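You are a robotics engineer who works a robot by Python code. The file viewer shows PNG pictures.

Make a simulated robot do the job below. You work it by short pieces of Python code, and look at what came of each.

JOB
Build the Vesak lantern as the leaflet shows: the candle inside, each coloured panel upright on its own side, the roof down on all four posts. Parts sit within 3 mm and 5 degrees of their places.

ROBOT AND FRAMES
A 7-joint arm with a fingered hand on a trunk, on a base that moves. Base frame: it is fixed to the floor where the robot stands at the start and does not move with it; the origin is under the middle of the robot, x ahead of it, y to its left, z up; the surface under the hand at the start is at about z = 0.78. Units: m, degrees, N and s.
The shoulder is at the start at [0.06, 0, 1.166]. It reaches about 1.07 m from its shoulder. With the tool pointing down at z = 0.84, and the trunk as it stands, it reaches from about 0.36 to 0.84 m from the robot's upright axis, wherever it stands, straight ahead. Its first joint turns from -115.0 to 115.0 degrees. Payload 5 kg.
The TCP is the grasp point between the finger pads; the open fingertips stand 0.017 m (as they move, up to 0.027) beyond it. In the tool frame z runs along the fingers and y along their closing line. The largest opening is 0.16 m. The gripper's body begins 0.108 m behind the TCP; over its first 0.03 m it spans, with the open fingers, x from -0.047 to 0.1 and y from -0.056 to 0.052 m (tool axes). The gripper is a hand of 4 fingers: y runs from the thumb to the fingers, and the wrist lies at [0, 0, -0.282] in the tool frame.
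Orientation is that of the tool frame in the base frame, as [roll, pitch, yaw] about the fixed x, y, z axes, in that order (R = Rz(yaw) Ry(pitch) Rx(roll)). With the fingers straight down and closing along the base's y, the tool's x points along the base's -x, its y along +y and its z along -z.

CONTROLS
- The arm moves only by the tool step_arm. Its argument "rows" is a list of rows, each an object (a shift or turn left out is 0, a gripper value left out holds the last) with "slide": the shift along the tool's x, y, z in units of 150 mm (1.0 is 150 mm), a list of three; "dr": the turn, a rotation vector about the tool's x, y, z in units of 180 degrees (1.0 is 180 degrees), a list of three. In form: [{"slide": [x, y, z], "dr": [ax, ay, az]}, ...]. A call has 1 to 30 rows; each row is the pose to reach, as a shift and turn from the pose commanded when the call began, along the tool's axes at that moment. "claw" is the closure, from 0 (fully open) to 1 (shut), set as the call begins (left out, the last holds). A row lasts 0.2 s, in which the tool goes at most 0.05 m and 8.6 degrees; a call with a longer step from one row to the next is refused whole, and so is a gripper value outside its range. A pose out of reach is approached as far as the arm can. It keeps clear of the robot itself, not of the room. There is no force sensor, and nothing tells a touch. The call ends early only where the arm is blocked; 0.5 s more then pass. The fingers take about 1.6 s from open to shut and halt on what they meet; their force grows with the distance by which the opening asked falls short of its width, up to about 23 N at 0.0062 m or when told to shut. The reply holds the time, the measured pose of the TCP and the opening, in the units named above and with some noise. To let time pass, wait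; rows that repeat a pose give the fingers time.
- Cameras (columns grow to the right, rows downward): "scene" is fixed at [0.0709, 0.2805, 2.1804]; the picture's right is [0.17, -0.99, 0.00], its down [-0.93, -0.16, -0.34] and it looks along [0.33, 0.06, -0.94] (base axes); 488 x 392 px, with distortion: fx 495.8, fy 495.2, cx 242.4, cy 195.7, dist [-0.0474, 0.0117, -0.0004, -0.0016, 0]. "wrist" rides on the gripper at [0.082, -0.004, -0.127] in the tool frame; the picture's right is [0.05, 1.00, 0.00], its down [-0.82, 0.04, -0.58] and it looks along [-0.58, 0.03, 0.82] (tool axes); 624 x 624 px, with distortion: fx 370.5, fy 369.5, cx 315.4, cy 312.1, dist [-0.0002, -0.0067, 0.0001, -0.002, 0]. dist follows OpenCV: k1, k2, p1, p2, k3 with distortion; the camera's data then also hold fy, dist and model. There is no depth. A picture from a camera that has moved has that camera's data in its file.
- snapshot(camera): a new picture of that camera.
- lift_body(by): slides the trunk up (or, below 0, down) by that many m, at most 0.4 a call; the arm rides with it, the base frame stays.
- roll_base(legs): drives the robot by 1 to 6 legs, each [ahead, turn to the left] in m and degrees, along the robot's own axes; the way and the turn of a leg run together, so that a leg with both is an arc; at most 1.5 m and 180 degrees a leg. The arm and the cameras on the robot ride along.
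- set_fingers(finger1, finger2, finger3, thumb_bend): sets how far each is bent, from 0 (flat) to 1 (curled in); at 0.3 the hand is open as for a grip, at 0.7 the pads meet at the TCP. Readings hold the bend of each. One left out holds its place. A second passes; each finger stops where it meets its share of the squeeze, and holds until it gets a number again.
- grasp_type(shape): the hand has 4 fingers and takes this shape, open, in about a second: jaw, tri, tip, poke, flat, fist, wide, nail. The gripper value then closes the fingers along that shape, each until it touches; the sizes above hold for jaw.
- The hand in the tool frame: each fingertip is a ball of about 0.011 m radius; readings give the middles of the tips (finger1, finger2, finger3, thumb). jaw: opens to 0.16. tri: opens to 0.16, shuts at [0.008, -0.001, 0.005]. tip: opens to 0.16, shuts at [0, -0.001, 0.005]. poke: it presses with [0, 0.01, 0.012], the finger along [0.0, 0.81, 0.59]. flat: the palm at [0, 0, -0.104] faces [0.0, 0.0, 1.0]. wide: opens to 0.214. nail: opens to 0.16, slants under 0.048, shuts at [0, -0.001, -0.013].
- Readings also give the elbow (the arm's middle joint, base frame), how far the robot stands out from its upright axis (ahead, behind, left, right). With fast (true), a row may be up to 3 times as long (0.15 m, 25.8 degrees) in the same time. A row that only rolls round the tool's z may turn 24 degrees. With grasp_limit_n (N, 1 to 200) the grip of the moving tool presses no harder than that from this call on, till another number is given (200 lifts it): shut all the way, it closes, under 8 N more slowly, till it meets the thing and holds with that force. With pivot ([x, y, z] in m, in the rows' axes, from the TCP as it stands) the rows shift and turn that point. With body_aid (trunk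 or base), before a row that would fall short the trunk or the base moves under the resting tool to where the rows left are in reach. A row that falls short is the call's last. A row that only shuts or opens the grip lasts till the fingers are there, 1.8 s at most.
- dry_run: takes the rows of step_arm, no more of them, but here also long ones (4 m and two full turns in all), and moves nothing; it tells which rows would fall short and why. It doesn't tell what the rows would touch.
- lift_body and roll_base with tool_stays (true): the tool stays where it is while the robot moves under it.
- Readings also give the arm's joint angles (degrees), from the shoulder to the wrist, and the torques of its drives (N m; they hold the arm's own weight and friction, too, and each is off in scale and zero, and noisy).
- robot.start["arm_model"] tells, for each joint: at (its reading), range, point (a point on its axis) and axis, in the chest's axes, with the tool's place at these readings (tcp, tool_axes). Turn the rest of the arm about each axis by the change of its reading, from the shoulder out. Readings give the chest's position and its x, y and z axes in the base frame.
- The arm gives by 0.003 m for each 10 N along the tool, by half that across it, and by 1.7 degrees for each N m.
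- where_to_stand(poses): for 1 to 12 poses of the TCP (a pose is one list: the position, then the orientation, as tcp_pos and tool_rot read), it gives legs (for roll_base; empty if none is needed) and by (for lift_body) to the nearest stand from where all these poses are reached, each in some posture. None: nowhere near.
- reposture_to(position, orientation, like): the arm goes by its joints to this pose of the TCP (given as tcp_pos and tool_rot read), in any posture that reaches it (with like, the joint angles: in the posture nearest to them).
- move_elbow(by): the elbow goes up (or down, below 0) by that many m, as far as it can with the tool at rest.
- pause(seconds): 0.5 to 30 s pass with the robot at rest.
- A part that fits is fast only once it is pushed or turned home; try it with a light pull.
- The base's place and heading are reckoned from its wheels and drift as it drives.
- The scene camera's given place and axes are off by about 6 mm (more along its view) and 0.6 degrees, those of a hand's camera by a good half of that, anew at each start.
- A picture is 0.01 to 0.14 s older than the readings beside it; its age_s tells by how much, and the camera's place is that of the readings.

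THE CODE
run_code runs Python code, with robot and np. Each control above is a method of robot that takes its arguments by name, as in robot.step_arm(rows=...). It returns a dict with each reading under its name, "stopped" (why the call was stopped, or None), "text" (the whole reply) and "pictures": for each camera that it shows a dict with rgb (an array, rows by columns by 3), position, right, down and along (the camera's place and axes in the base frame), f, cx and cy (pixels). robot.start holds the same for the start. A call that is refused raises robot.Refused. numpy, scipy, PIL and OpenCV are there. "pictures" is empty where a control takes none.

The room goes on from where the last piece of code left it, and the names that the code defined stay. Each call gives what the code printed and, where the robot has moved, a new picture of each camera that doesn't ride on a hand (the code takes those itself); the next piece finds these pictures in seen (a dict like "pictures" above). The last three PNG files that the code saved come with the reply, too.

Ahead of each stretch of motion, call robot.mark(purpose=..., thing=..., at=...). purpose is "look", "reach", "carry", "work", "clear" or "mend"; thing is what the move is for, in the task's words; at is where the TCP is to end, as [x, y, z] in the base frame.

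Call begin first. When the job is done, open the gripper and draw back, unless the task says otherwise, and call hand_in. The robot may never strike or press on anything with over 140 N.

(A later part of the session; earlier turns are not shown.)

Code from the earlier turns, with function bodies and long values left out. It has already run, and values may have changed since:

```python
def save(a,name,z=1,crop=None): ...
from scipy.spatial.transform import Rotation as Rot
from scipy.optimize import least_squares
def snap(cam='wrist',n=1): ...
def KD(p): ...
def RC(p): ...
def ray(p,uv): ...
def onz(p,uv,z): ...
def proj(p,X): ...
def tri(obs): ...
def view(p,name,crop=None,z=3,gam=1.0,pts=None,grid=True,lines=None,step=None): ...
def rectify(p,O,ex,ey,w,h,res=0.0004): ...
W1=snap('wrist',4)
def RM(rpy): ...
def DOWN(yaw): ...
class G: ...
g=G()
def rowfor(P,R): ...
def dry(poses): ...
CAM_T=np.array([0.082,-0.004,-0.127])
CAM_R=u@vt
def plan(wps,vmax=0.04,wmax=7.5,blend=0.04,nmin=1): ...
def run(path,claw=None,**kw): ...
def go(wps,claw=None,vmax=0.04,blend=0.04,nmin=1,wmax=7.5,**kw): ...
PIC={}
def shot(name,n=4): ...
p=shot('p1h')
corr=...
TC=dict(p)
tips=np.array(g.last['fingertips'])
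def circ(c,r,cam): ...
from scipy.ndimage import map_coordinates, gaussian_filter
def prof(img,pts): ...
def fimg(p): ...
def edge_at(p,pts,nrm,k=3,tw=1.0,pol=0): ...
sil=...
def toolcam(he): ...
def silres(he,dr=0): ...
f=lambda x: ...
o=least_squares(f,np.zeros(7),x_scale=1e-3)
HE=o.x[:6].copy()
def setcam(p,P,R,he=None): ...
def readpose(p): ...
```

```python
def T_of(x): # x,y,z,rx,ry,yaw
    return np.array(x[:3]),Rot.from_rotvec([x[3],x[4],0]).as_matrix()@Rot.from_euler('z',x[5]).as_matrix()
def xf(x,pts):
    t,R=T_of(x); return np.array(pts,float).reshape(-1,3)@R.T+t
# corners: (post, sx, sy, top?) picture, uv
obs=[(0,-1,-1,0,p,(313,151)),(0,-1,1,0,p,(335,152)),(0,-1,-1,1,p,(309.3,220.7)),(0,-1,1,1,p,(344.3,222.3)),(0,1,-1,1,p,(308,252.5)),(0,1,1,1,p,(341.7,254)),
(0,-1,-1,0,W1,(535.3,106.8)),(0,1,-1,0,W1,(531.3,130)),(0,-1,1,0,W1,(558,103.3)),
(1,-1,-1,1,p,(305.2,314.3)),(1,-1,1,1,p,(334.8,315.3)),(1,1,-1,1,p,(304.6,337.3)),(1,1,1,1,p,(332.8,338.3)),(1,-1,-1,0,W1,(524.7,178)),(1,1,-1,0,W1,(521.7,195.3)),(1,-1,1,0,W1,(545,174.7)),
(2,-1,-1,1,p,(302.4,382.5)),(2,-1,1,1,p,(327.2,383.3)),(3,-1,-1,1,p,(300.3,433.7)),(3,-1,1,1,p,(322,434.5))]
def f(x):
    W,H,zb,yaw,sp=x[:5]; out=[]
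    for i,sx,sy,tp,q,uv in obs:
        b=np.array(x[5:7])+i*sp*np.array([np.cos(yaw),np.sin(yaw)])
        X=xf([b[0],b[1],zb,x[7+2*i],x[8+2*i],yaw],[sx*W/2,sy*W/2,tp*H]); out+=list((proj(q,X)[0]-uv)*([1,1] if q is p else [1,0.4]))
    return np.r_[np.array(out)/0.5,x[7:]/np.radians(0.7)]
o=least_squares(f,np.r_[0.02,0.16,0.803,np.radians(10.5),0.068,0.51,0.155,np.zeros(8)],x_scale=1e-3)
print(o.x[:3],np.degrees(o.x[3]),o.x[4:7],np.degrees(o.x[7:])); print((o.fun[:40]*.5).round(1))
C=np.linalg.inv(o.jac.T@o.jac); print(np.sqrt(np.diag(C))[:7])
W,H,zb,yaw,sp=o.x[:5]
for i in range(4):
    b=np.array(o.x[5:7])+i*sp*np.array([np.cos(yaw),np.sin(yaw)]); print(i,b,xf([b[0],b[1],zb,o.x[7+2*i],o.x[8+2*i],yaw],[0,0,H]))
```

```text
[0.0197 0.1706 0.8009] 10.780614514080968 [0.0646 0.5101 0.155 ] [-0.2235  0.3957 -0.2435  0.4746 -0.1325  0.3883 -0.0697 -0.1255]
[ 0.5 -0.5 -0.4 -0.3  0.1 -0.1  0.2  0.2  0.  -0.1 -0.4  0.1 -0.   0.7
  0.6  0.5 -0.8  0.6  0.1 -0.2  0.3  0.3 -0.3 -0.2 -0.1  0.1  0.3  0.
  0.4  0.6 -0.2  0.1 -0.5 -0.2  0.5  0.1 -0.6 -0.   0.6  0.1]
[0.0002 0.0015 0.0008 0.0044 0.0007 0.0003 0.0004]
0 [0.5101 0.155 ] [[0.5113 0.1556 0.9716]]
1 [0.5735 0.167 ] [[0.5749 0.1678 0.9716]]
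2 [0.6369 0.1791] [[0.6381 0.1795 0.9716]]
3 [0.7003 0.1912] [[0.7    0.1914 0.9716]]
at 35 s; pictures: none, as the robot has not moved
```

```python
g.P,g.R=readpose(p)
p['Pc'],p['Rc']=g.P.copy(),g.R.copy(); g.log=[]
robot.mark(purpose='reach',thing='first post',at=[0.511,0.1555,0.952])
r=go([([0.511,0.1555,1.0],DOWN(190.8)),([0.511,0.1555,0.952],DOWN(190.8))],claw=0.72,vmax=0.03)
q=shot('p1g'); setcam(q,g.P,g.R); print(r['fingertips'])
def post_segs(W=0.02,H=0.168,gw=0.0055):
    w=W/2; S=[]
    for sy in (-1,1):
        S+=[((-w,sy*w,0),(-w,sy*w,H)),((-w,sy*gw/2,0),(-w,sy*gw/2,H-0.008)),((-w,sy*w,0),(-w,sy*gw/2,0)),((-w,sy*w,H),(-w,sy*0.005,H)),((-w,sy*w,H),(w,sy*w,H))]
    return S
def seglines(q,x,S): return [tuple(proj(q,xf(x,s))) for s in S]
view(q,'a.png',(200,130,450,400),4,0.7,lines=seglines(q,[0.5101,0.155,0.8009,np.radians(-.22),np.radians(.4),np.radians(10.78)],post_segs(0.0197,0.1706)))
view(q,'b.png',(270,150,380,380),6,0.7)
```

```text
t 36.5 cmd [0.511  0.1555 0.952 ] err mm [-1.6  1.2 -1. ] deg [0.37 0.17 0.3 ] w 0.0443 stopped None
p1g pic err mm [-0.8  1.  -1.8] deg [0.31 0.24 0.22]
[[0.0294, 0.122, -0.0118], [0.0004, 0.0329, 0.006], [-0.0295, 0.1225, -0.0117], [0.0005, -0.0358, 0.0032]]
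at 36 s; pictures: scene, a.png, b.png
```

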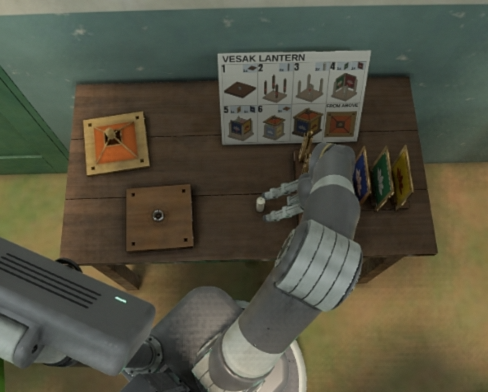

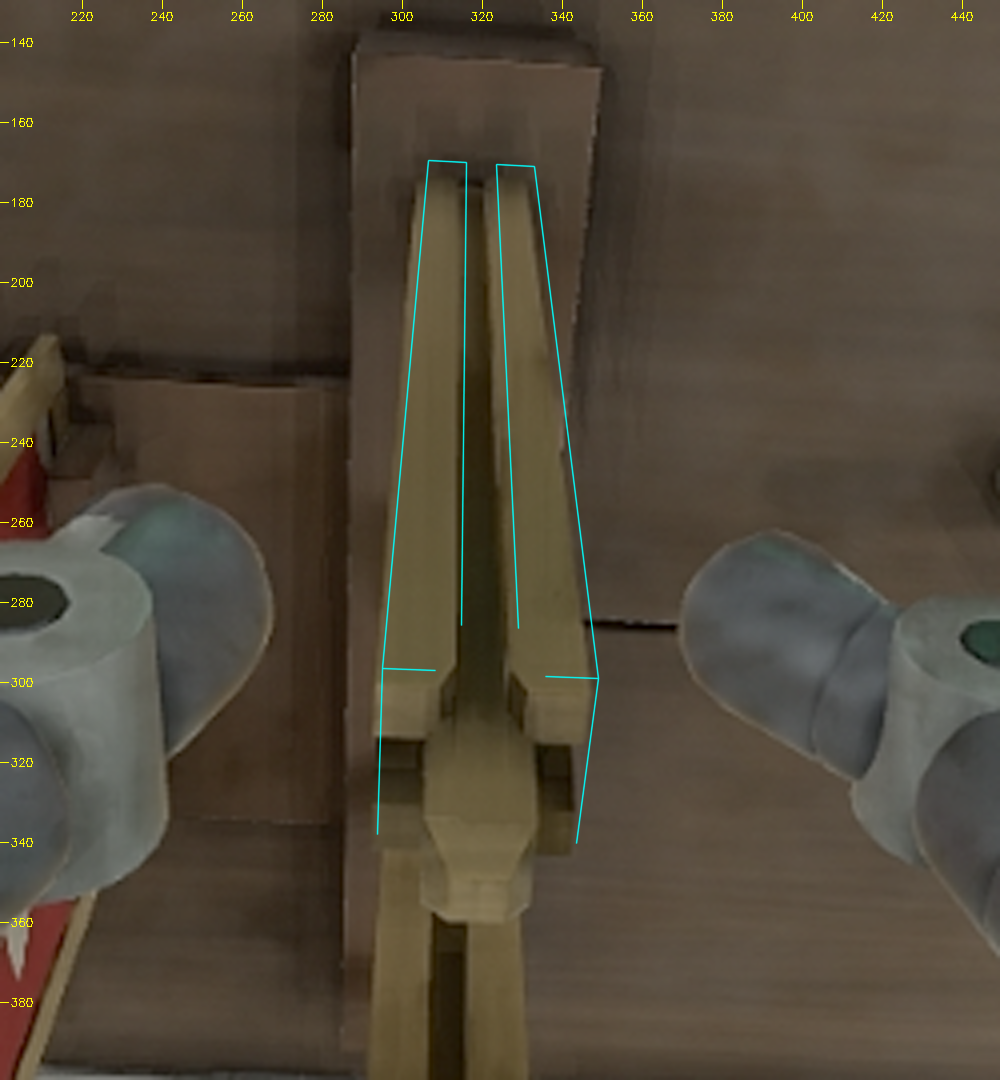

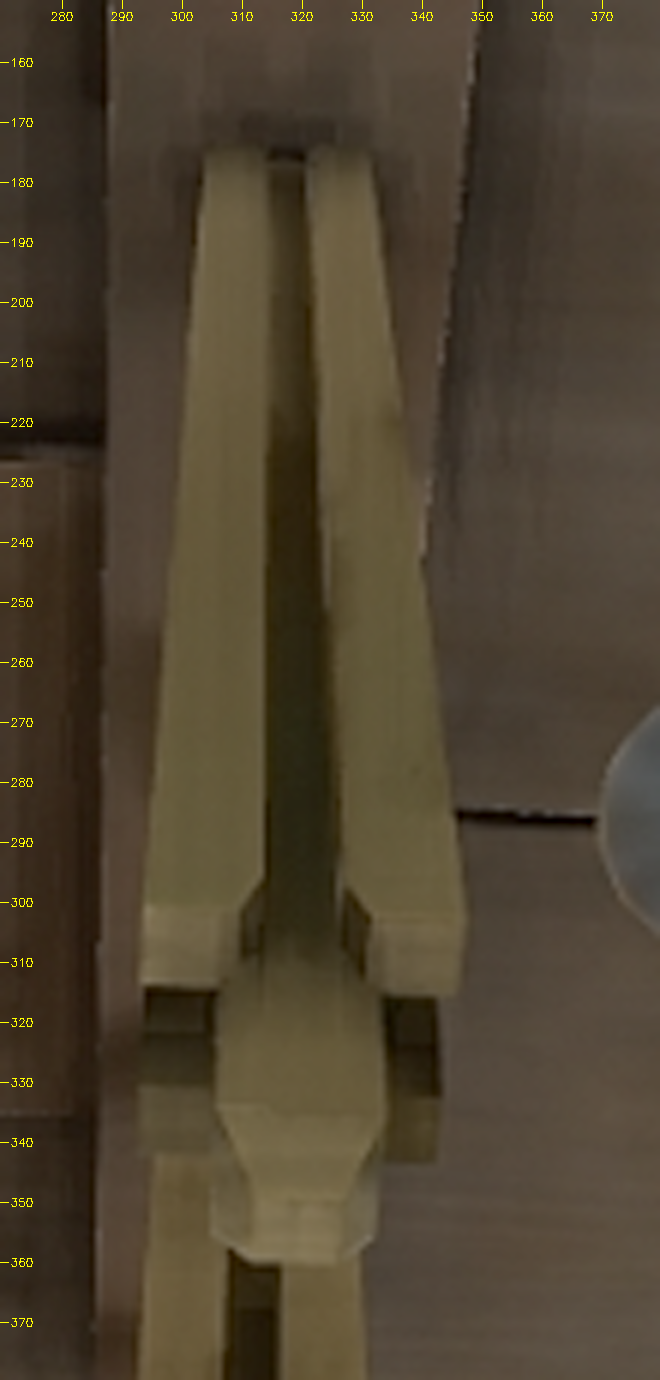

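```python
setcam(q,*readpose(q))
obs2=obs+[(0,-1,-1,0,q,(303.6,174.3)),(0,-1,1,0,q,(331.3,175.2)),(0,-1,-1,1,q,(293.5,300.3)),(0,-1,1,1,q,(347.2,302.2)),(0,1,-1,1,q,(292.8,341.8)),(0,1,1,1,q,(342.7,343.3))]
def pert(q,d):
    c=dict(q); P,R=readpose(q); return setcam(c,P+d[:3],Rot.from_rotvec(d[3:]).as_matrix()@R)
def f(x):
    W,H,zb,yaw,sp=x[:5]; out=[]
    cs={id(c):pert(c,x[15+6*j:21+6*j]) for j,c in enumerate((W1,p,q))}
    for i,sx,sy,tp,c,uv in obs2:
        b=np.array(x[5:7])+i*sp*np.array([np.cos(yaw),np.sin(yaw)])
        X=xf([b[0],b[1],zb,x[7+2*i],x[8+2*i],yaw],[sx*W/2,sy*W/2,tp*H]); out+=list((proj(cs[id(c)],X)[0]-uv))
    return np.r_[np.array(out)/0.4,x[7:15]/np.radians(0.7),x[15:]/np.tile([0.0007]*3+[np.radians(0.1)]*3,3)]
o=least_squares(f,np.r_[0.02,0.168,0.803,np.radians(10.5),0.065,0.51,0.155,np.zeros(8+18)],x_scale=1e-3)
print(o.x[:3],np.degrees(o.x[3]),o.x[4:7],np.degrees(o.x[7:15])); print((o.fun[:52]*.4).round(1)); print(o.fun[-18:].round(1))
W,H,zb,yaw,sp=o.x[:5]
POSTS=[]
for i in range(4):
    b=np.array(o.x[5:7])+i*sp*np.array([np.cos(yaw),np.sin(yaw)]); X=xf([b[0],b[1],zb,o.x[7+2*i],o.x[8+2*i],yaw],[[0,0,0],[0,0,H-0.02],[0,0,H]]); POSTS.append(X); print(i,X.ravel())
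c=pert(q,o.x[-6:]); print('in tool',(POSTS[0]-c['Pt'])@c['Rt'])
```

```text
[0.02   0.1681 0.8007] 11.08916872505836 [0.0656 0.5106 0.1554] [-0.282   0.4847 -0.1683  0.5617  0.0556  0.4582  0.2437 -0.0638]
[ 0.3  0.1 -0.4  0.2  0.  -0.1  0.2  0.   0.1 -0.1 -0.3 -0.1 -0.2  0.3
  0.4  0.1 -0.7 -0.2  0.  -0.1  0.2  0.2 -0.2 -0.2 -0.  -0.   0.3 -0.4
  0.4  1.1  0.  -0.4 -0.5 -0.2  0.5  0.1 -0.6 -0.   0.6  0.1  0.4 -0.5
 -0.4  0.1  0.2 -0.1  0.3  0.4 -0.1 -0.3 -0.4  0.1]
[ 1.5  0.4  0.5  0.5 -1.4 -0.1 -0.5  0.3 -0.3  0.1 -0.6 -0.2 -0.9 -0.8
 -0.2 -0.1  1.  -0.6]
0 [0.5106 0.1554 0.8007 0.5119 0.1561 0.9488 0.512  0.1562 0.9688]
1 [0.5749 0.168  0.8007 0.5764 0.1684 0.9488 0.5766 0.1685 0.9688]
2 [0.6393 0.1806 0.8007 0.6405 0.1805 0.9488 0.6406 0.1804 0.9688]
3 [0.7036 0.1932 0.8007 0.7034 0.1926 0.9488 0.7034 0.1925 0.9688]
in tool [[-0.0019 -0.002   0.1497]
 [-0.0027 -0.0005  0.0016]
 [-0.0028 -0.0003 -0.0184]]
at 36 s; pictures: none, as the robot has not moved
```

```python
P=g.P+g.R@np.array([-0.0025,-0.0003,0])
r=run([(P,g.R)]*3,claw=0.8)
r=run([(P,g.R)],claw=1.0,grasp_limit_n=20)
print(r['fingertips'],r['bend'])
q=shot('p1c'); setcam(q,*readpose(q))
view(q,'a.png',(220,130,420,380),5,0.7)
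```

```text
t 37.5 cmd [0.5135 0.1557 0.952 ] err mm [-2.8  0.1 -0.7] deg [0.28 0.16 0.3 ] w 0.0307 stopped None
t 39.0 cmd [0.5135 0.1557 0.952 ] err mm [-2.8  0.2 -0.9] deg [0.28 0.16 0.3 ] w 0.0146 stopped None
[[0.0302, 0.1109, -0.0037], [0.0001, 0.0129, 0.0054], [-0.0301, 0.1111, -0.004], [0.0, -0.0188, 0.0029]] [0.13, 0.69, 0.13, 0.66]
p1c pic err mm [-1.7  0.3 -0.4] deg [0.33 0.16 0.22]
at 39 s; pictures: scene, a.png
```

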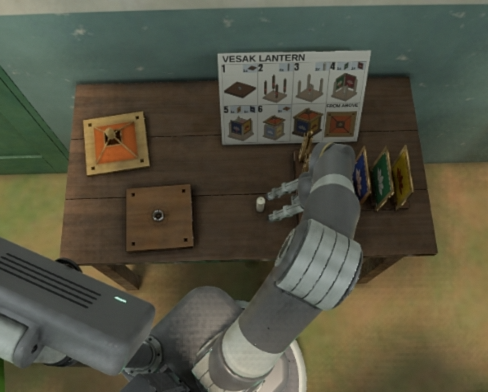

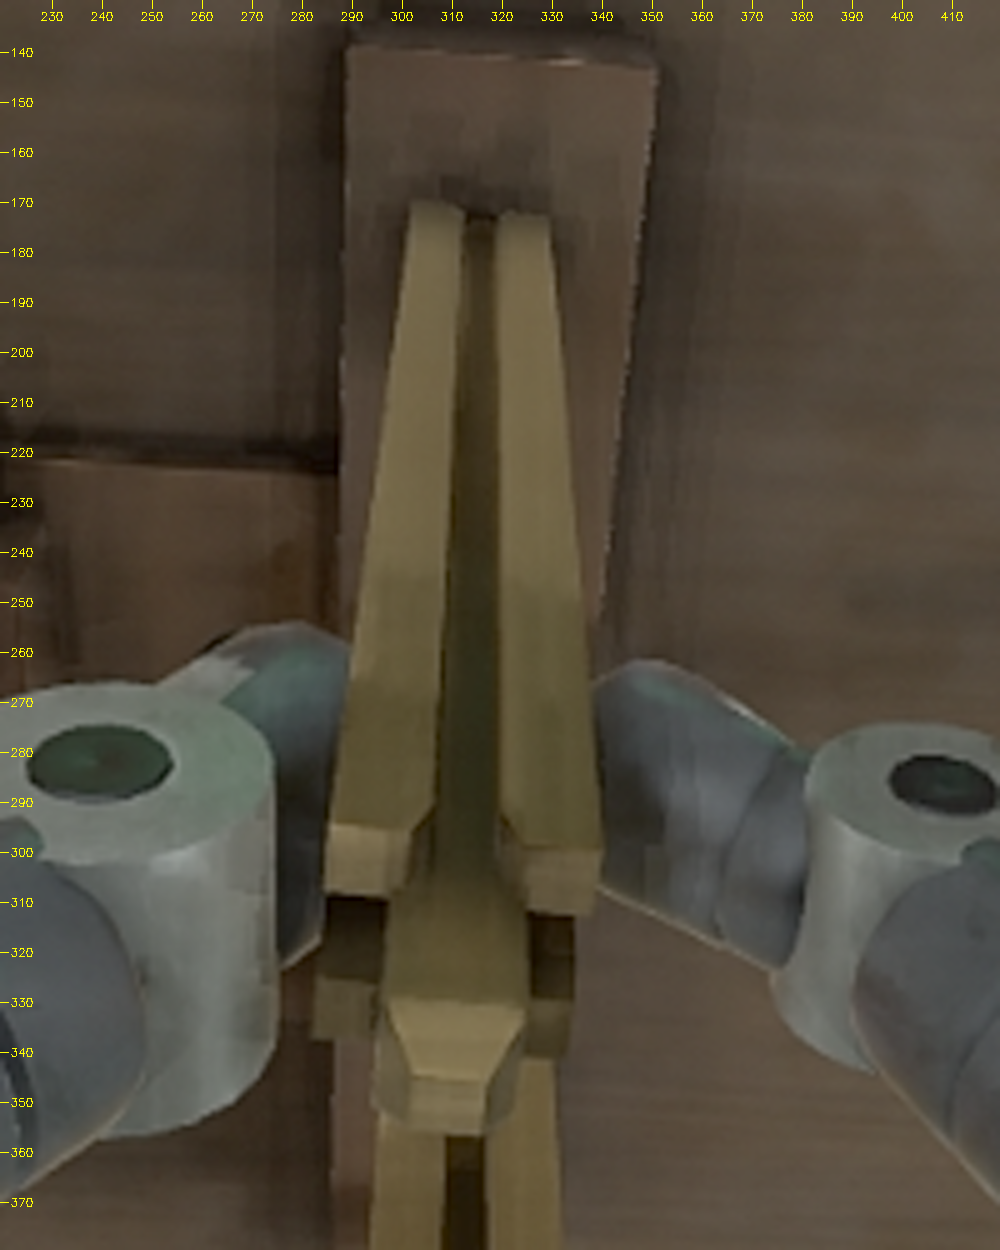

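```python
robot.mark(purpose='carry',thing='first post',at=[0.555,0.525,0.96])
r=go([(g.P+[0,0,0.10],g.R)],vmax=0.025,grasp_limit_n=12)
print(r['fingertips'],r['bend'])
q=shot('p1l'); setcam(q,*readpose(q))
view(q,'a.png',(220,130,420,380),5,0.7)
view(q,'b.png',None,2,0.7)
```

```text
t 40.8 cmd [0.5135 0.1557 1.052 ] err mm [-1.7  1.  -0.3] deg [0.29 0.06 0.3 ] w 0.0135 stopped None
[[0.0295, 0.0945, 0.005], [0.0003, 0.0137, 0.0046], [-0.0295, 0.0949, 0.0037], [0.0, -0.0188, 0.0029]] [0.27, 0.69, 0.27, 0.66]
p1l pic err mm [-1.2  0.3 -0. ] deg [0.31 0.09 0.24]
at 41 s; pictures: scene, a.png, b.png
```

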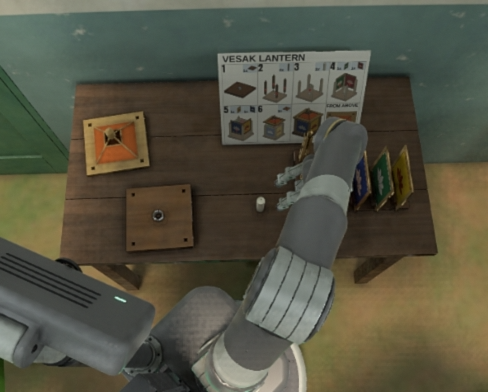

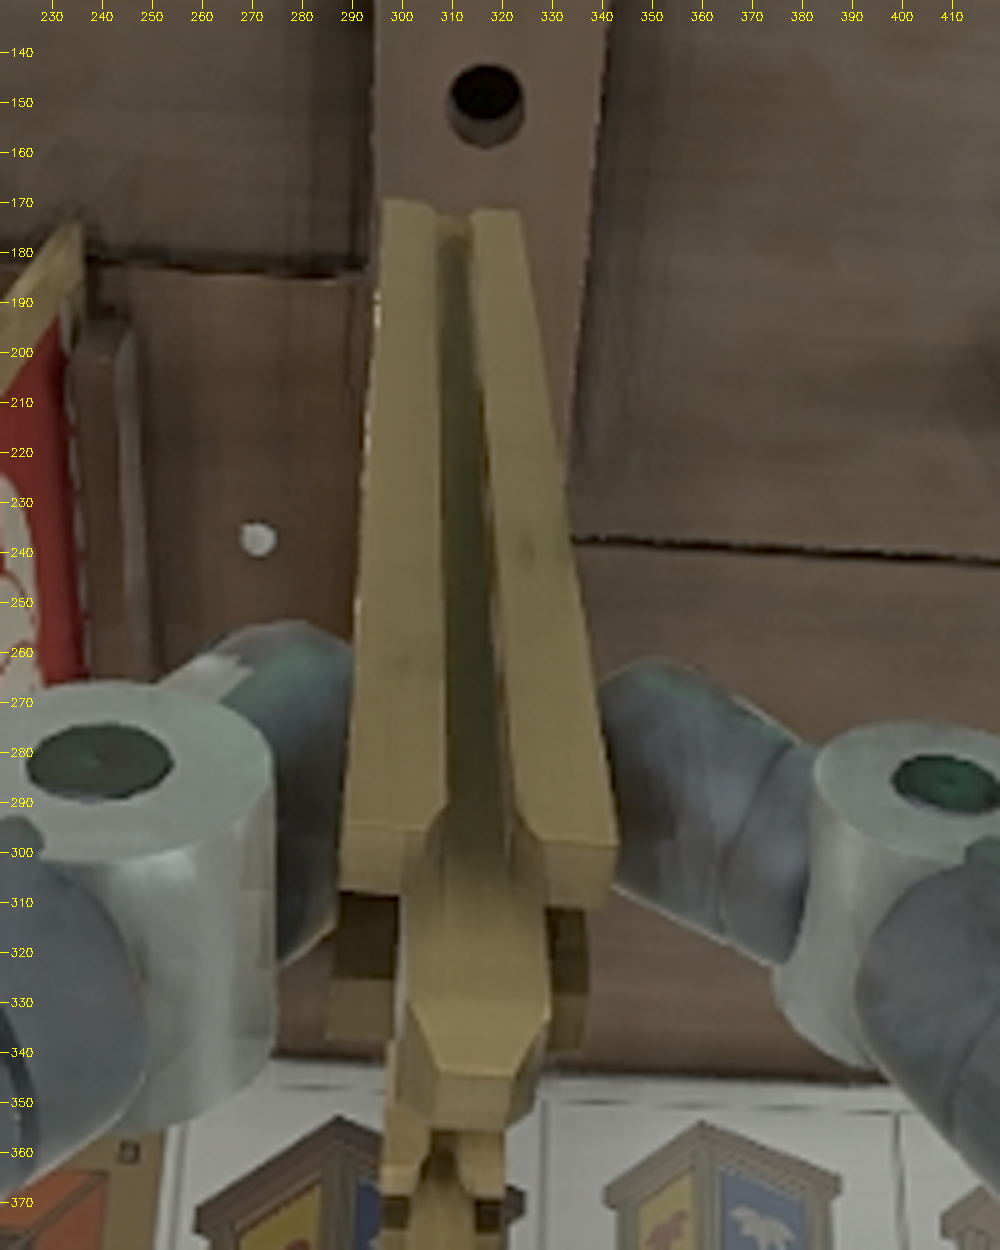

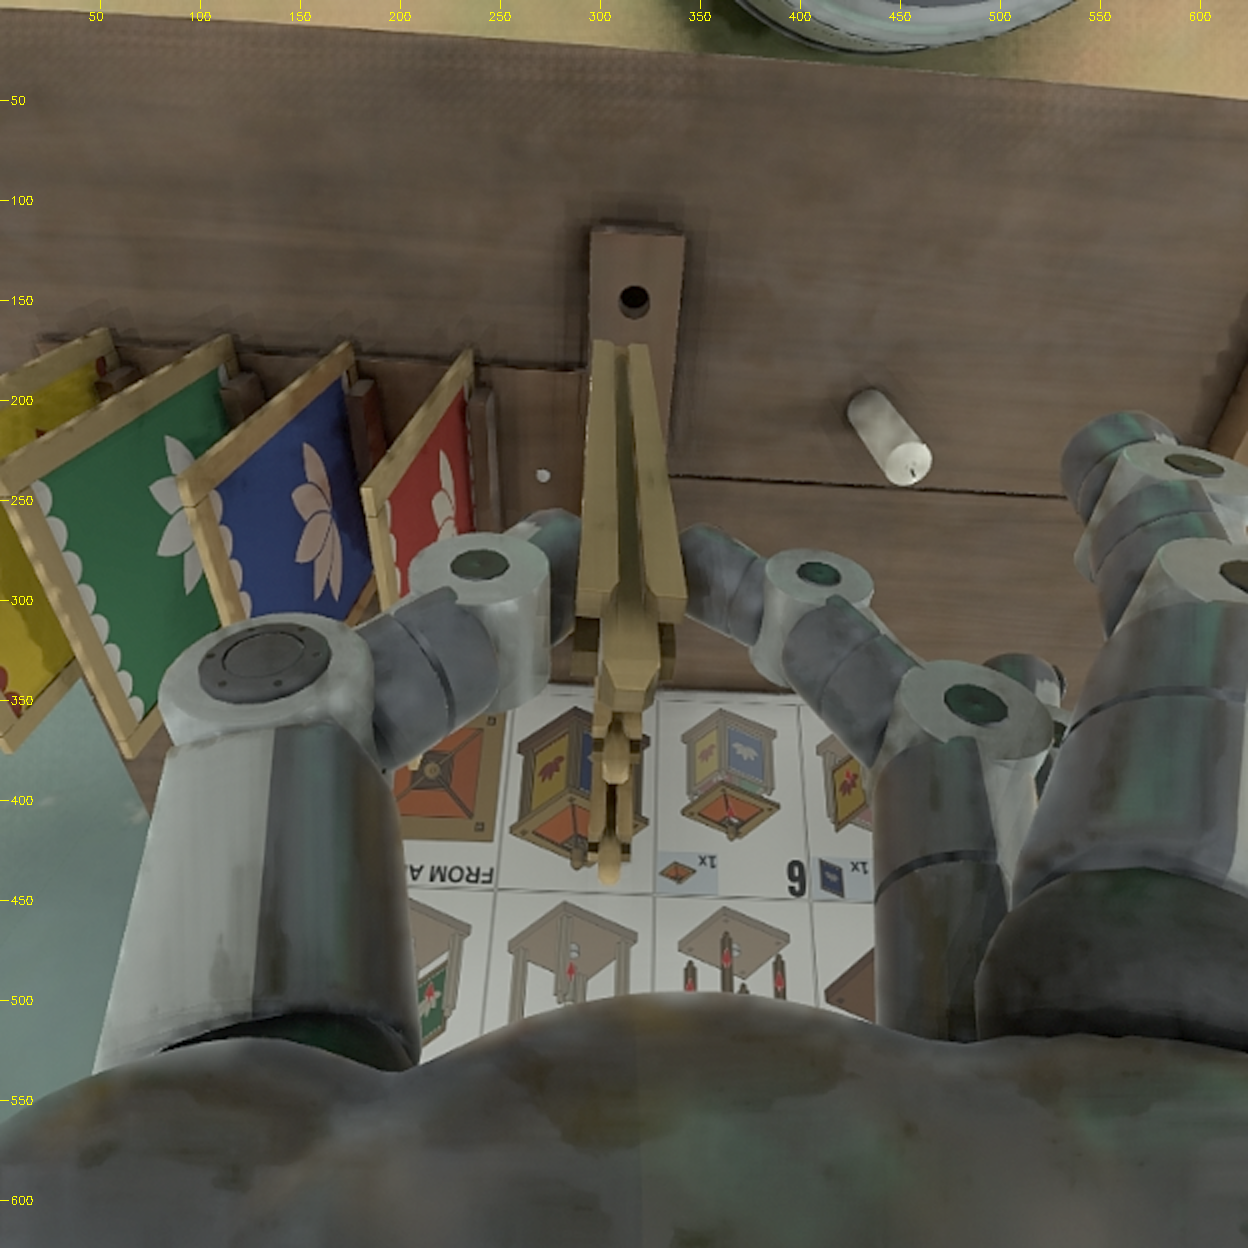

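```python
def samples(S,ds=0.004,margin=0.0012):
    out=[]
    for s in S:
        a,b=np.array(s[0],float),np.array(s[1],float); L=np.linalg.norm(b-a); d=(b-a)/L
        n=max(int((L-2*margin)/ds)+1,2)
        for t in np.linspace(min(margin,L/3),L-min(margin,L/3),n): out.append(np.r_[a+t*d,d])
    return np.array(out)
def edgefit(views,model,x0,prior=None,ks=(4,2.5,1.5,1.5),gmin=6,verbose=True,sig=0.35):
    """views: list of pics; model(x,i)->(cam, Nx6 point+dir in cam's parent frame)"""
    x=np.array(x0,float)
    for k in ks:
        meas=[]
        for i,v in enumerate(views):
            cam,A=model(x,i); uv=proj(cam,A[:,:3]); t=proj(cam,A[:,:3]+A[:,3:6]*0.001)-uv; t/=np.linalg.norm(t,axis=1)[:,None]; n=np.c_[-t[:,1],t[:,0]]
            e,gm=edge_at(v,uv,n,k=k,pol=A[:,6] if A.shape[1]>6 else 0); ok=(gm>gmin)&(uv>3).all(1)&(uv[:,0]<v['rgb'].shape[1]-4)&(uv[:,1]<v['rgb'].shape[0]-4)
            if 'mask' in v: ok&=v['mask'](uv)
            meas.append((e,n,ok))
        def res(x):
            out=[]
            for i,(e,n,ok) in enumerate(meas):
                cam,A=model(x,i); d=((proj(cam,A[:,:3])-e)*n).sum(1)[ok]/sig
                out.append(np.sign(d)*np.sqrt(2*2*np.log1p(d*d/4)))
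            if prior is not None: out.append(prior(x))
            return np.concatenate(out)
        o=least_squares(res,x,x_scale=1e-3,diff_step=None); x=o.x
    rr=[]
    for i,(e,n,ok) in enumerate(meas):
        cam,A=model(x,i); rr.append(((proj(cam,A[:,:3])-e)*n).sum(1)[ok])
    try: sd=np.sqrt(np.diag(np.linalg.inv(o.jac.T@o.jac)))
    except Exception: sd=None
    if verbose: print('n',[len(a) for a in rr],'med abs px',[round(float(np.median(np.abs(a))),2) for a in rr if len(a)])
    g.meas=meas; g.sd=sd
    return x
def xfA(x,A):
    t,R=T_of(x); B=A.copy(); B[:,:3]=A[:,:3]@R.T+t; B[:,3:6]=A[:,3:6]@R.T; return B
# hand frame: tool frame turned so that z is up and x points away from the camera
FL=np.diag([-1.,1,-1])
def handcam(): return setcam(dict(toolcam(HE)),np.zeros(3),FL)
def postA(W=0.02,H=0.168,gw=0.005):
    w=W/2; A=[]
    for sy in (-1,1):
        A.append(samples([((-w,sy*w,0.002),(-w,sy*w,H-0.002))],0.006))
        A.append(samples([((-w,sy*gw/2,0.004),(-w,sy*gw/2,H-0.012))],0.015))
        A.append(samples([((-w,sy*w,0),(-w,sy*gw/2,0))],0.0008,0.0015))
        A.append(samples([((-w,sy*w,H),(-w,sy*0.005,H)),((-w+0.0055,sy*w,H),(-w+0.0055,sy*0.0055,H))],0.001,0.001))
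    return np.vstack(A)
def fit_post_hand(v,x0,free=False):
    hc=handcam()
    if free:
        m=lambda x,i:(hc,xfA(x[:6],postA0*np.r_[1,1,x[6]/0.168,1,1,1]))
        return edgefit([v],m,np.r_[x0,0.168],prior=lambda x:np.array([(x[6]-0.168)/0.002]))
    return edgefit([v],lambda x,i:(hc,xfA(x,postA0)),x0,prior=lambda x:np.array([(x[2]-x0[2])/0.002]))
postA0=postA()
hc=handcam()
pts=[(-.01,-.01,0),(-.01,.01,0),(-.01,-.01,.168),(-.01,.01,.168),(.01,-.01,.168),(.01,.01,.168)]
uv=np.array([(296.3,169.6),(323.3,171.8),(288,294.3),(342.7,298.5),(285,336.5),(336.5,339.5)])
o=least_squares(lambda x:(proj(hc,xf(x,pts))-uv).ravel(),[0,0,-0.15,0,0,0],x_scale=1e-3); print(o.x[:3],np.degrees(o.x[3:]),o.fun.round(1))
xh=fit_post_hand(q,o.x); print(xh[:3],np.degrees(xh[3:]),g.sd); print('top',xf(xh,[0,0,0.168]))
view(q,'a.png',(270,150,380,360),6,0.7,pts=np.vstack([g.meas[0][0][g.meas[0][2]]]),lines=seglines(hc,xh,post_segs(gw=0.005)))
```

```text
[-0.0008 -0.0081 -0.1486] [-1.8377  0.2698 -2.262 ] [-0.1 -0.2  0.1  0.1  0.1  0.   0.1 -0.5  0.4  0.3 -0.6  0.2]
n [98] med abs px [0.17]
[-0.0014 -0.0083 -0.1466] [-1.8915  0.1174 -3.0865] [0.0001 0.0001 0.0004 0.0005 0.0011 0.0058]
top [[-0.001  -0.0028  0.0213]]
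at 41 s; pictures: a.png
```

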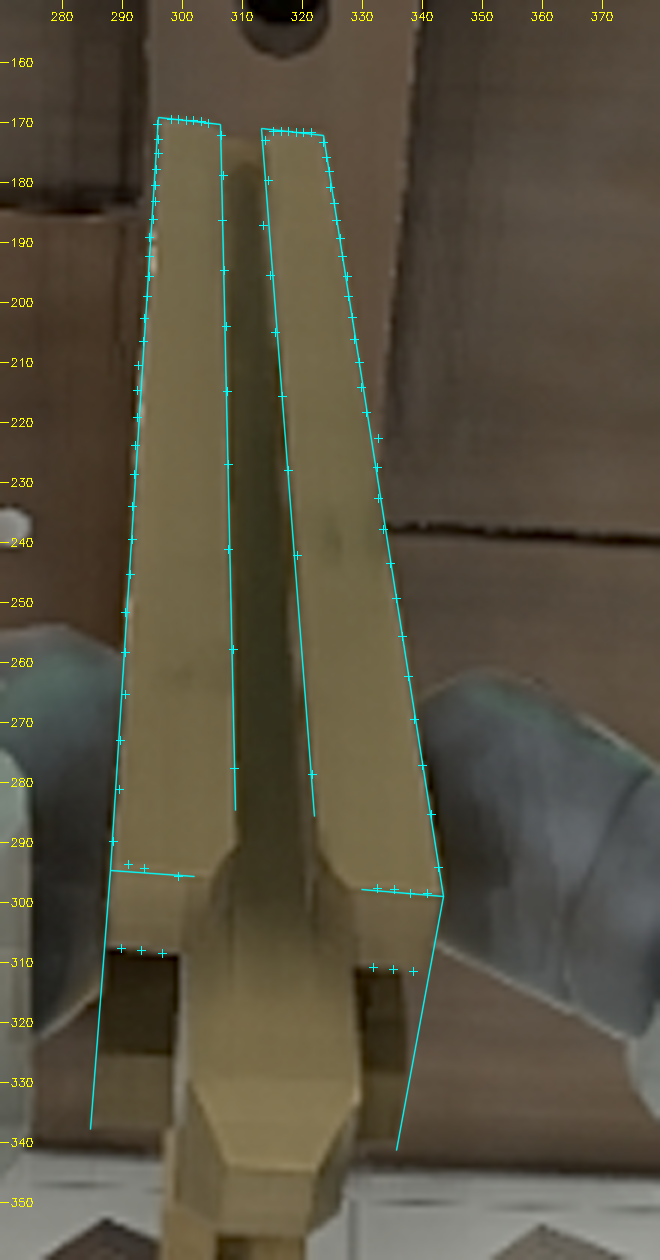

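```python
def hand_for(xh,Pw,Rw):
    """tool pose that puts the held part (pose xh in hand frame) at world pose Pw,Rw"""
    t,Rh=T_of(xh); Rhand=Rw@Rh.T; return np.array(Pw)-Rhand@t, Rhand@FL
RZ=lambda d: Rot.from_euler('z',d,degrees=True).as_matrix()
xh=np.r_[-0.0009,-0.0083,-0.149,np.radians([-1.87,0.2,-2.6])]
P,R=hand_for(xh,[0.452,0.52,0.89],RZ(13.8)); print(P,Rot.from_matrix(R).as_euler('xyz',degrees=True))
robot.mark(purpose='carry',thing='first post',at=[0.515,0.685,0.95])
r=go([(P,R)])
q=shot('b1'); setcam(q,*readpose(q))
view(q,'a.png',None,2,0.7)
view(q,'b.png',(250,30,560,300),4,0.7)
```

```text
[0.4514 0.5234 1.0392] [ 178.13      0.2    -163.6033]
t 43.7 cmd [0.4514 0.5234 1.0392] err mm [-2.1  1.   0.3] deg [ 0.04  0.32 -0.4 ] w 0.0002 stopped None
b1 pic err mm [-1.5 -0.7 -0.7] deg [ 0.05  0.31 -0.43]
at 44 s; pictures: scene, a.png, b.png
```

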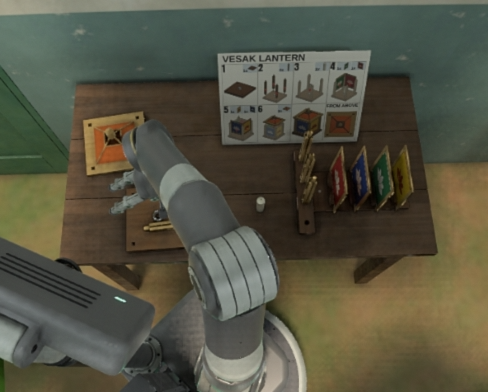

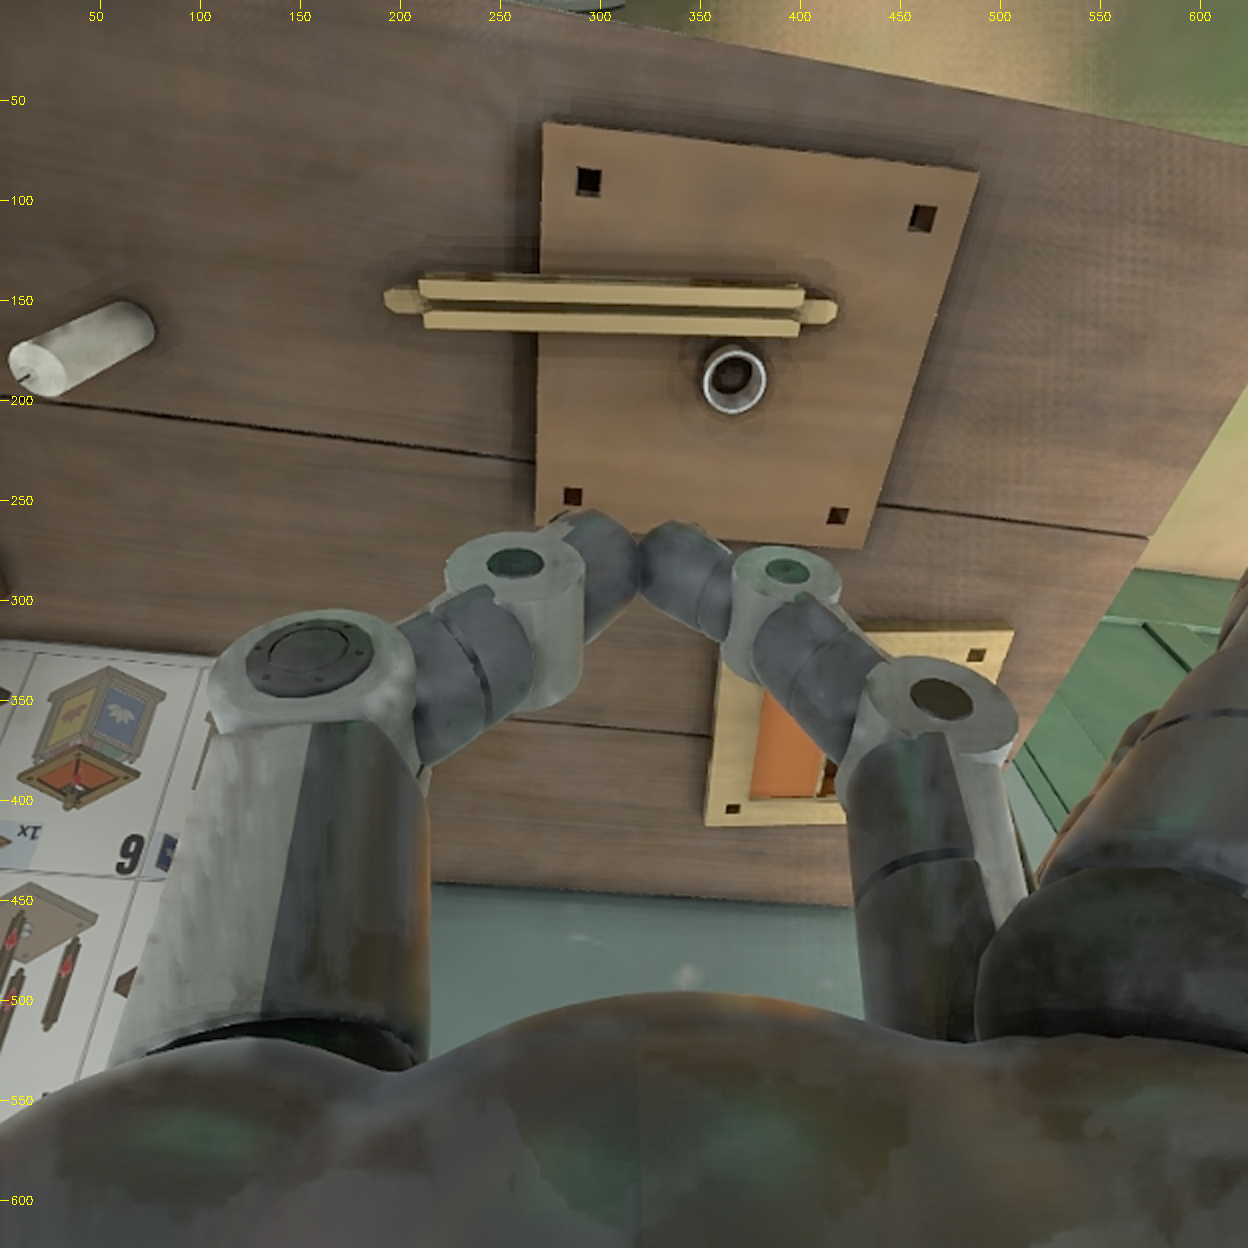

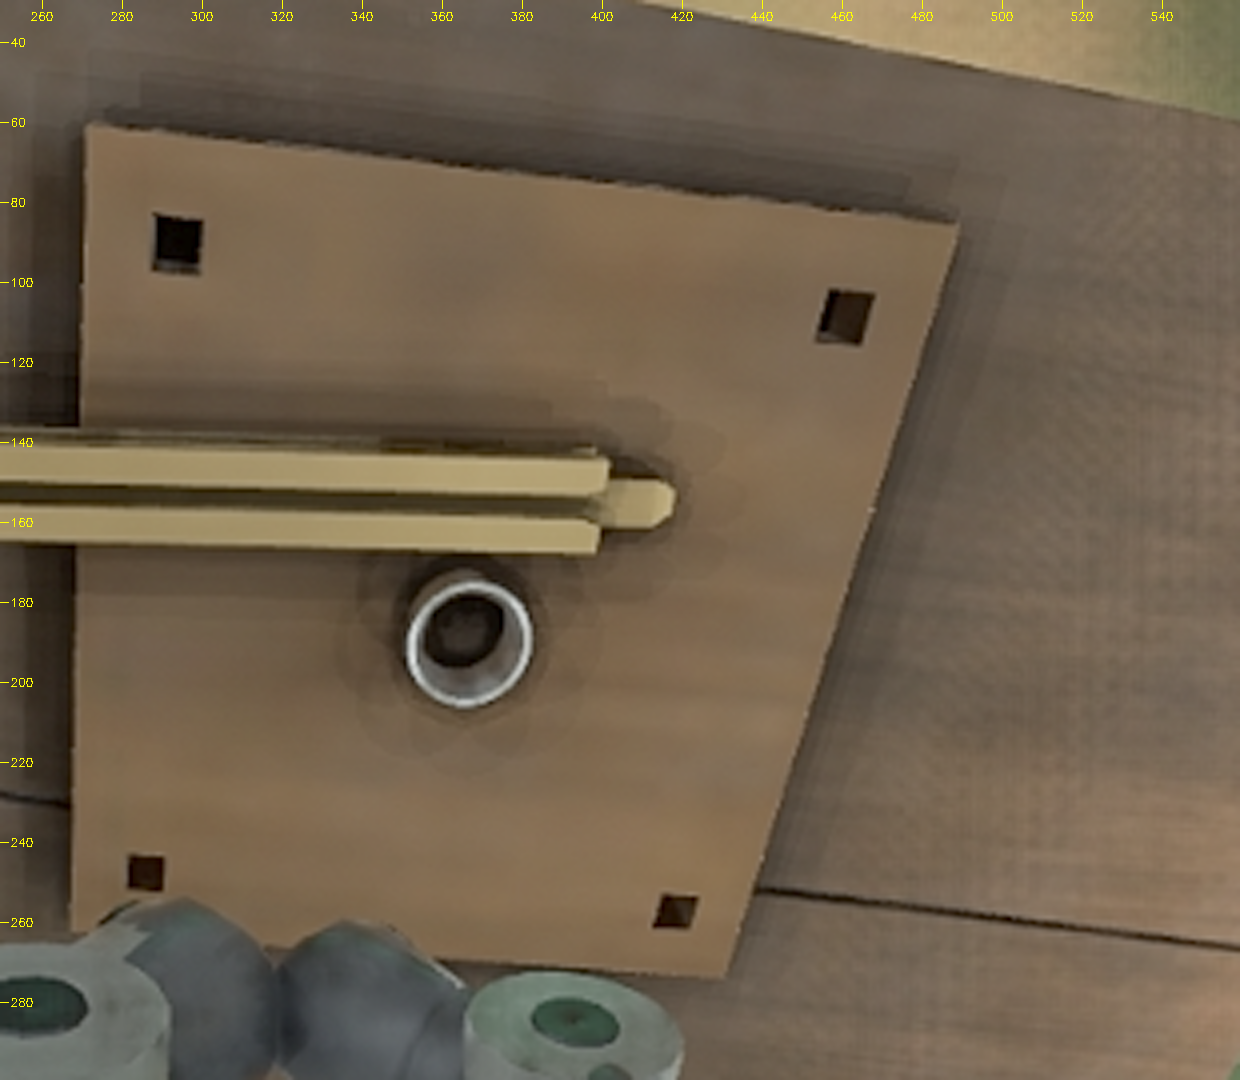

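```python
print(g.last['text'])
S2=snap('scene',6)
view(q,'a.png',(180,115,300,185),9,0.7)
view(q,'b.png',(340,115,460,215),9,0.7)
view(S2,'c.png',(100,160,290,260),6,0.7)
holes_uv=[(294,90.2),(461.2,108.7),(418.5,257.5),(286,247.7)]
for z in (0.79,0.8,0.805):
    X=onz(q,holes_uv,z); print(z,X[:,:2].ravel(),np.linalg.norm(X-np.roll(X,1,0),axis=1))
for z in (0.81,0.82,0.825):
    X=onz(q,[(209.7,139.5),(402,144.3),(212,163),(399,167.7)],z); print(z,X[:,:2].ravel(),np.linalg.norm(X[0]-X[1]),np.linalg.norm(X[1]-X[3]))
```

```text
time_s: 43.7
tcp_pos: [0.4493, 0.5244, 1.0395]
tool_rot: [178.0, -0.1, -164.0]
gripper_width: 0.0002
shape: tip
bend: [0.02, 0.71, 0.01, 0.7]
fingertips: [[0.0296, 0.1244, -0.0152], [0.0005, 0.008, 0.0062], [-0.0303, 0.1241, -0.0135], [0.0004, -0.0122, 0.0041]]
joint angles: [-25.6, 13.1, 44.3, 120.3, -25.1, 58.5, -82.1]
joint torques: [1.09, -20.46, 1.4, -12.23, 0.64, -0.09, 0.13]
elbow: [0.1974, 0.305, 1.5369]
joints allow a turn about the tool's z of: [260.0, -110.0]
trunk travel left (down, up): [-0.775, 0.215]
robot x, y, heading: [0.0313, 0.33, -35.4]
stands out: [0.302, 0.302, 0.517, 0.345]
chest position: [0.0316, 0.3328, 1.1697]
chest axes: [[0.8136, -0.5814, 0.0001], [0.5814, 0.8136, -0.0001], [0.0, 0.0002, 1.0]]
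0.79 [0.4027 0.4926 0.3662 0.642  0.515  0.6775 0.5514 0.5291] [0.1531 0.1538 0.1529 0.1528]
0.8 [0.4019 0.4925 0.3664 0.638  0.5112 0.6726 0.5467 0.5281] [0.1491 0.1498 0.1489 0.1488]
0.805 [0.4015 0.4925 0.3665 0.6361 0.5094 0.6702 0.5444 0.5276] [0.1471 0.1478 0.1469 0.1468]
0.81 [0.4621 0.4327 0.4096 0.598  0.4815 0.4382 0.4291 0.6047] 0.17342375827233614 0.020566151891957603
0.82 [0.4596 0.4343 0.4086 0.595  0.4785 0.4396 0.4275 0.6015] 0.16862822059854152 0.01999745382437225
0.825 [0.4584 0.4351 0.4081 0.5936 0.477  0.4404 0.4267 0.5999] 0.16623045176164403 0.019713104790579566
at 44 s; pictures: a.png, b.png, c.png
```

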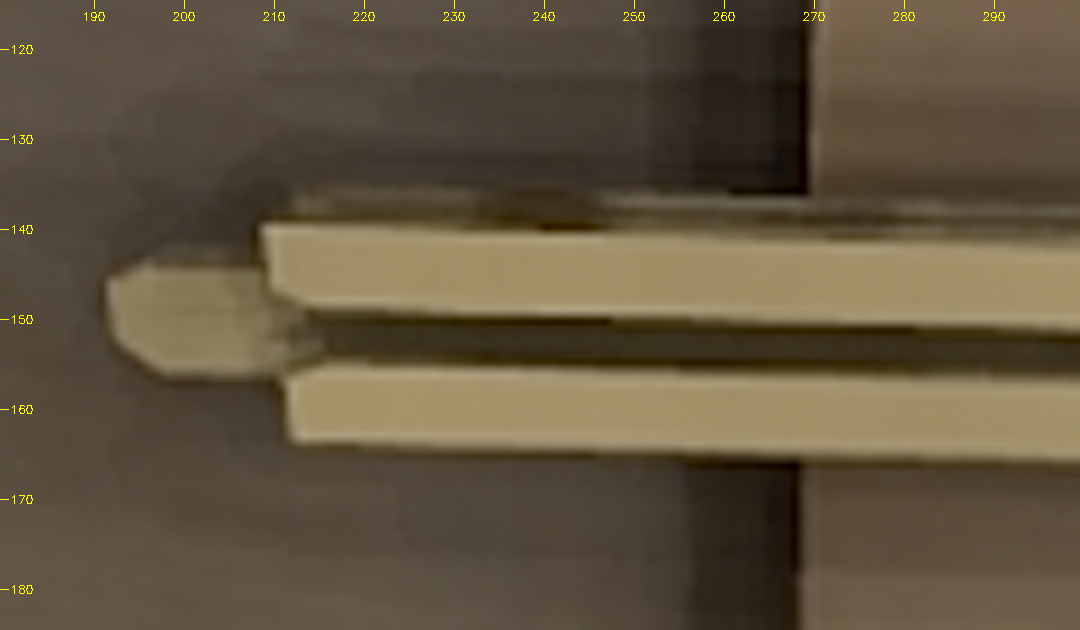

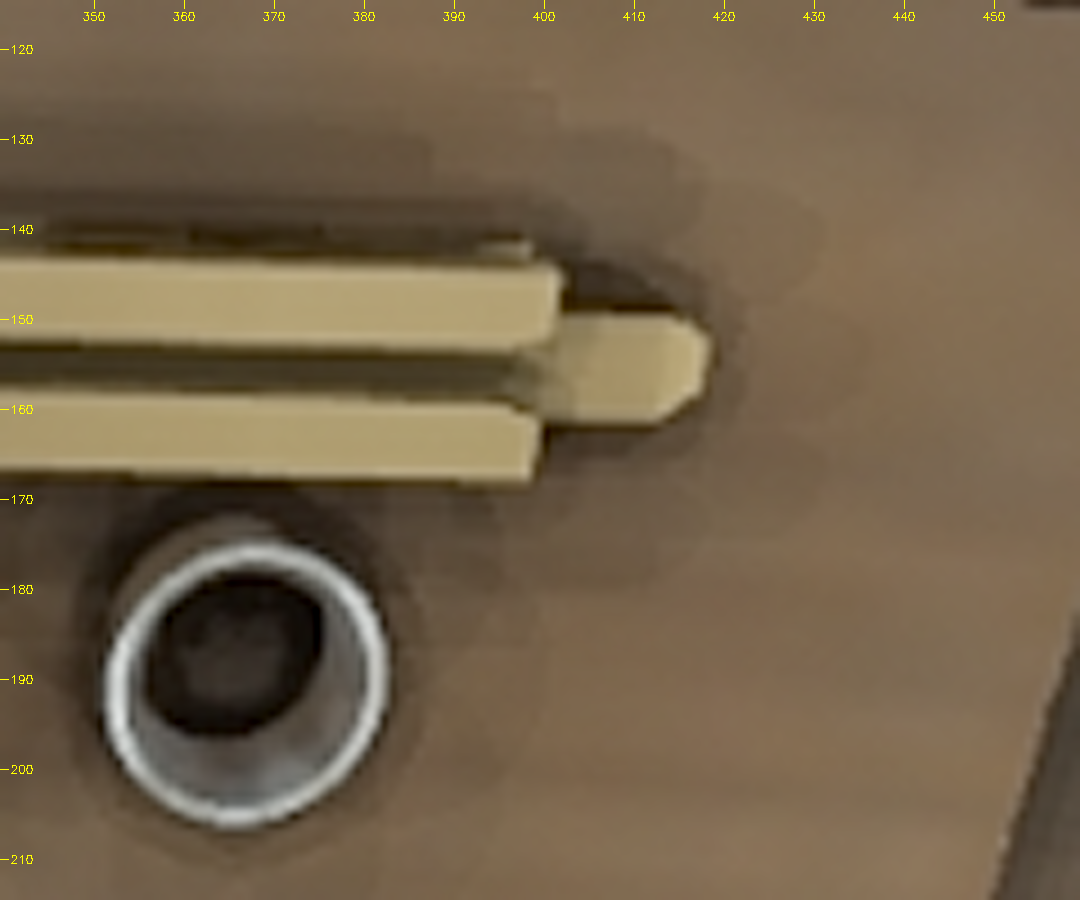

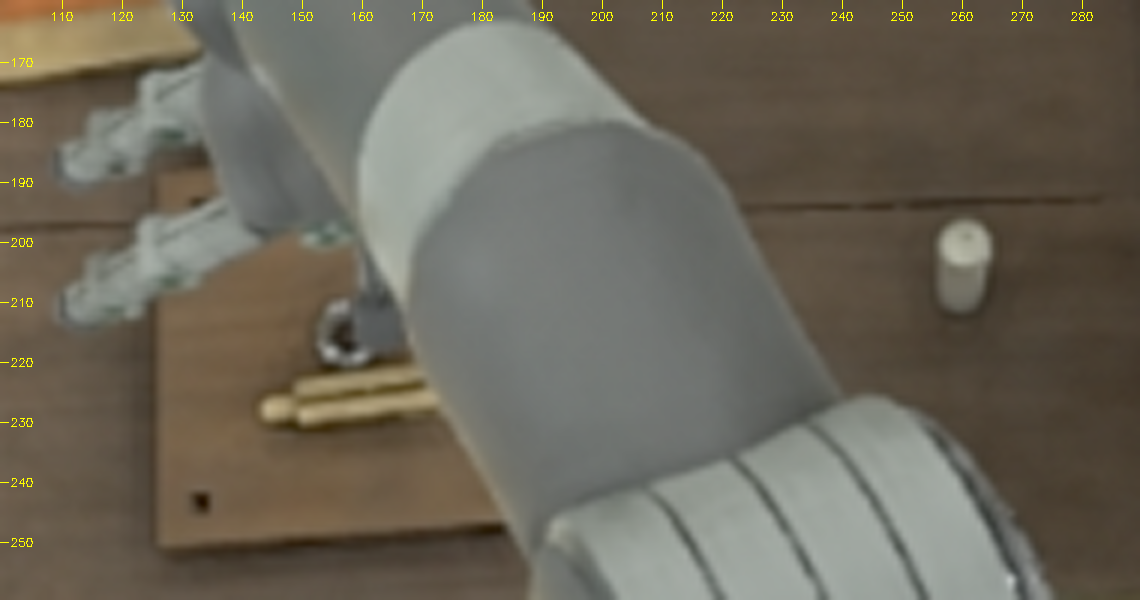

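```python
def baseA(S=0.15,hw=0.00525,E=0.0965):
    A=[]
    for sx in (-1,1):
        for sy in (-1,1):
            c=np.array([sx*S/2,sy*S/2,0]); k=[c+np.array([a*hw,b*hw,0]) for a,b in ((-1,-1),(1,-1),(1,1),(-1,1))]
            A.append(samples([(k[i],k[(i+1)%4]) for i in range(4)],0.002,0.002))
    k=[np.array([a*E,b*E,0]) for a,b in ((-1,-1),(1,-1),(1,1),(-1,1))]
    A.append(samples([(k[i],k[(i+1)%4]) for i in range(4)],0.012,0.005))
    return np.vstack(A)
A0=baseA(); NH=len(A0)-64
def baseA_s(S,hw,E):
    A=A0.copy(); c=np.sign(A[:NH,:2])*0.075; A[:NH,:2]=(A[:NH,:2]-c)*hw/0.00525+c*S/0.15; A[NH:,:2]*=E/0.0965; return A
print(len(A0),NH,A0[NH-1],A0[NH])
m=lambda x,i:(q,xfA(x[:6],baseA_s(0.15,x[6],x[7])))
xb=edgefit([q],m,[0.4568,0.5832,0.798,0,0,np.radians(13.6),0.00525,0.0965])
print(xb[:3],np.degrees(xb[3:6]),xb[6:],g.sd)
view(q,'a.png',(250,40,510,290),4.5,0.7,pts=g.meas[0][0][g.meas[0][2]])
def HOR(yaw): # fingers point along yaw, camera side up
    z=RZ(yaw)[:,0]; x=np.array([0,0,1.]); return np.c_[x,np.cross(z,x),z]
print(dry([([0.445,0.515,0.90],DOWN(107.5)),([0.445,0.515,0.814],DOWN(107.5)),([0.445,0.515,0.90],DOWN(107.5)),([0.50,0.66,0.96],HOR(103.6)),([0.513,0.674,0.875],HOR(103.6)),([0.53,0.60,0.885],HOR(103.6)),([0.53,0.55,1.05],HOR(103.6))]))
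```

```text
128 64 [ 0.0697  0.0717  0.      0.     -1.      0.    ] [-0.0915 -0.0965  0.      1.      0.      0.    ]
n [118] med abs px [0.13]
[0.4575 0.5833 0.798 ] [-0.3941  0.5594 13.7917] [0.0053 0.0951] [0.0001 0.0001 0.0003 0.0025 0.0019 0.0005 0.     0.0001]
every row is in reach
fingertips at the last pose, as now bent (base frame): [[0.653, 0.566, 1.08], [0.535, 0.559, 1.05], [0.653, 0.567, 1.02], [0.516, 0.552, 1.05]]
at 44 s; pictures: scene, a.png
```

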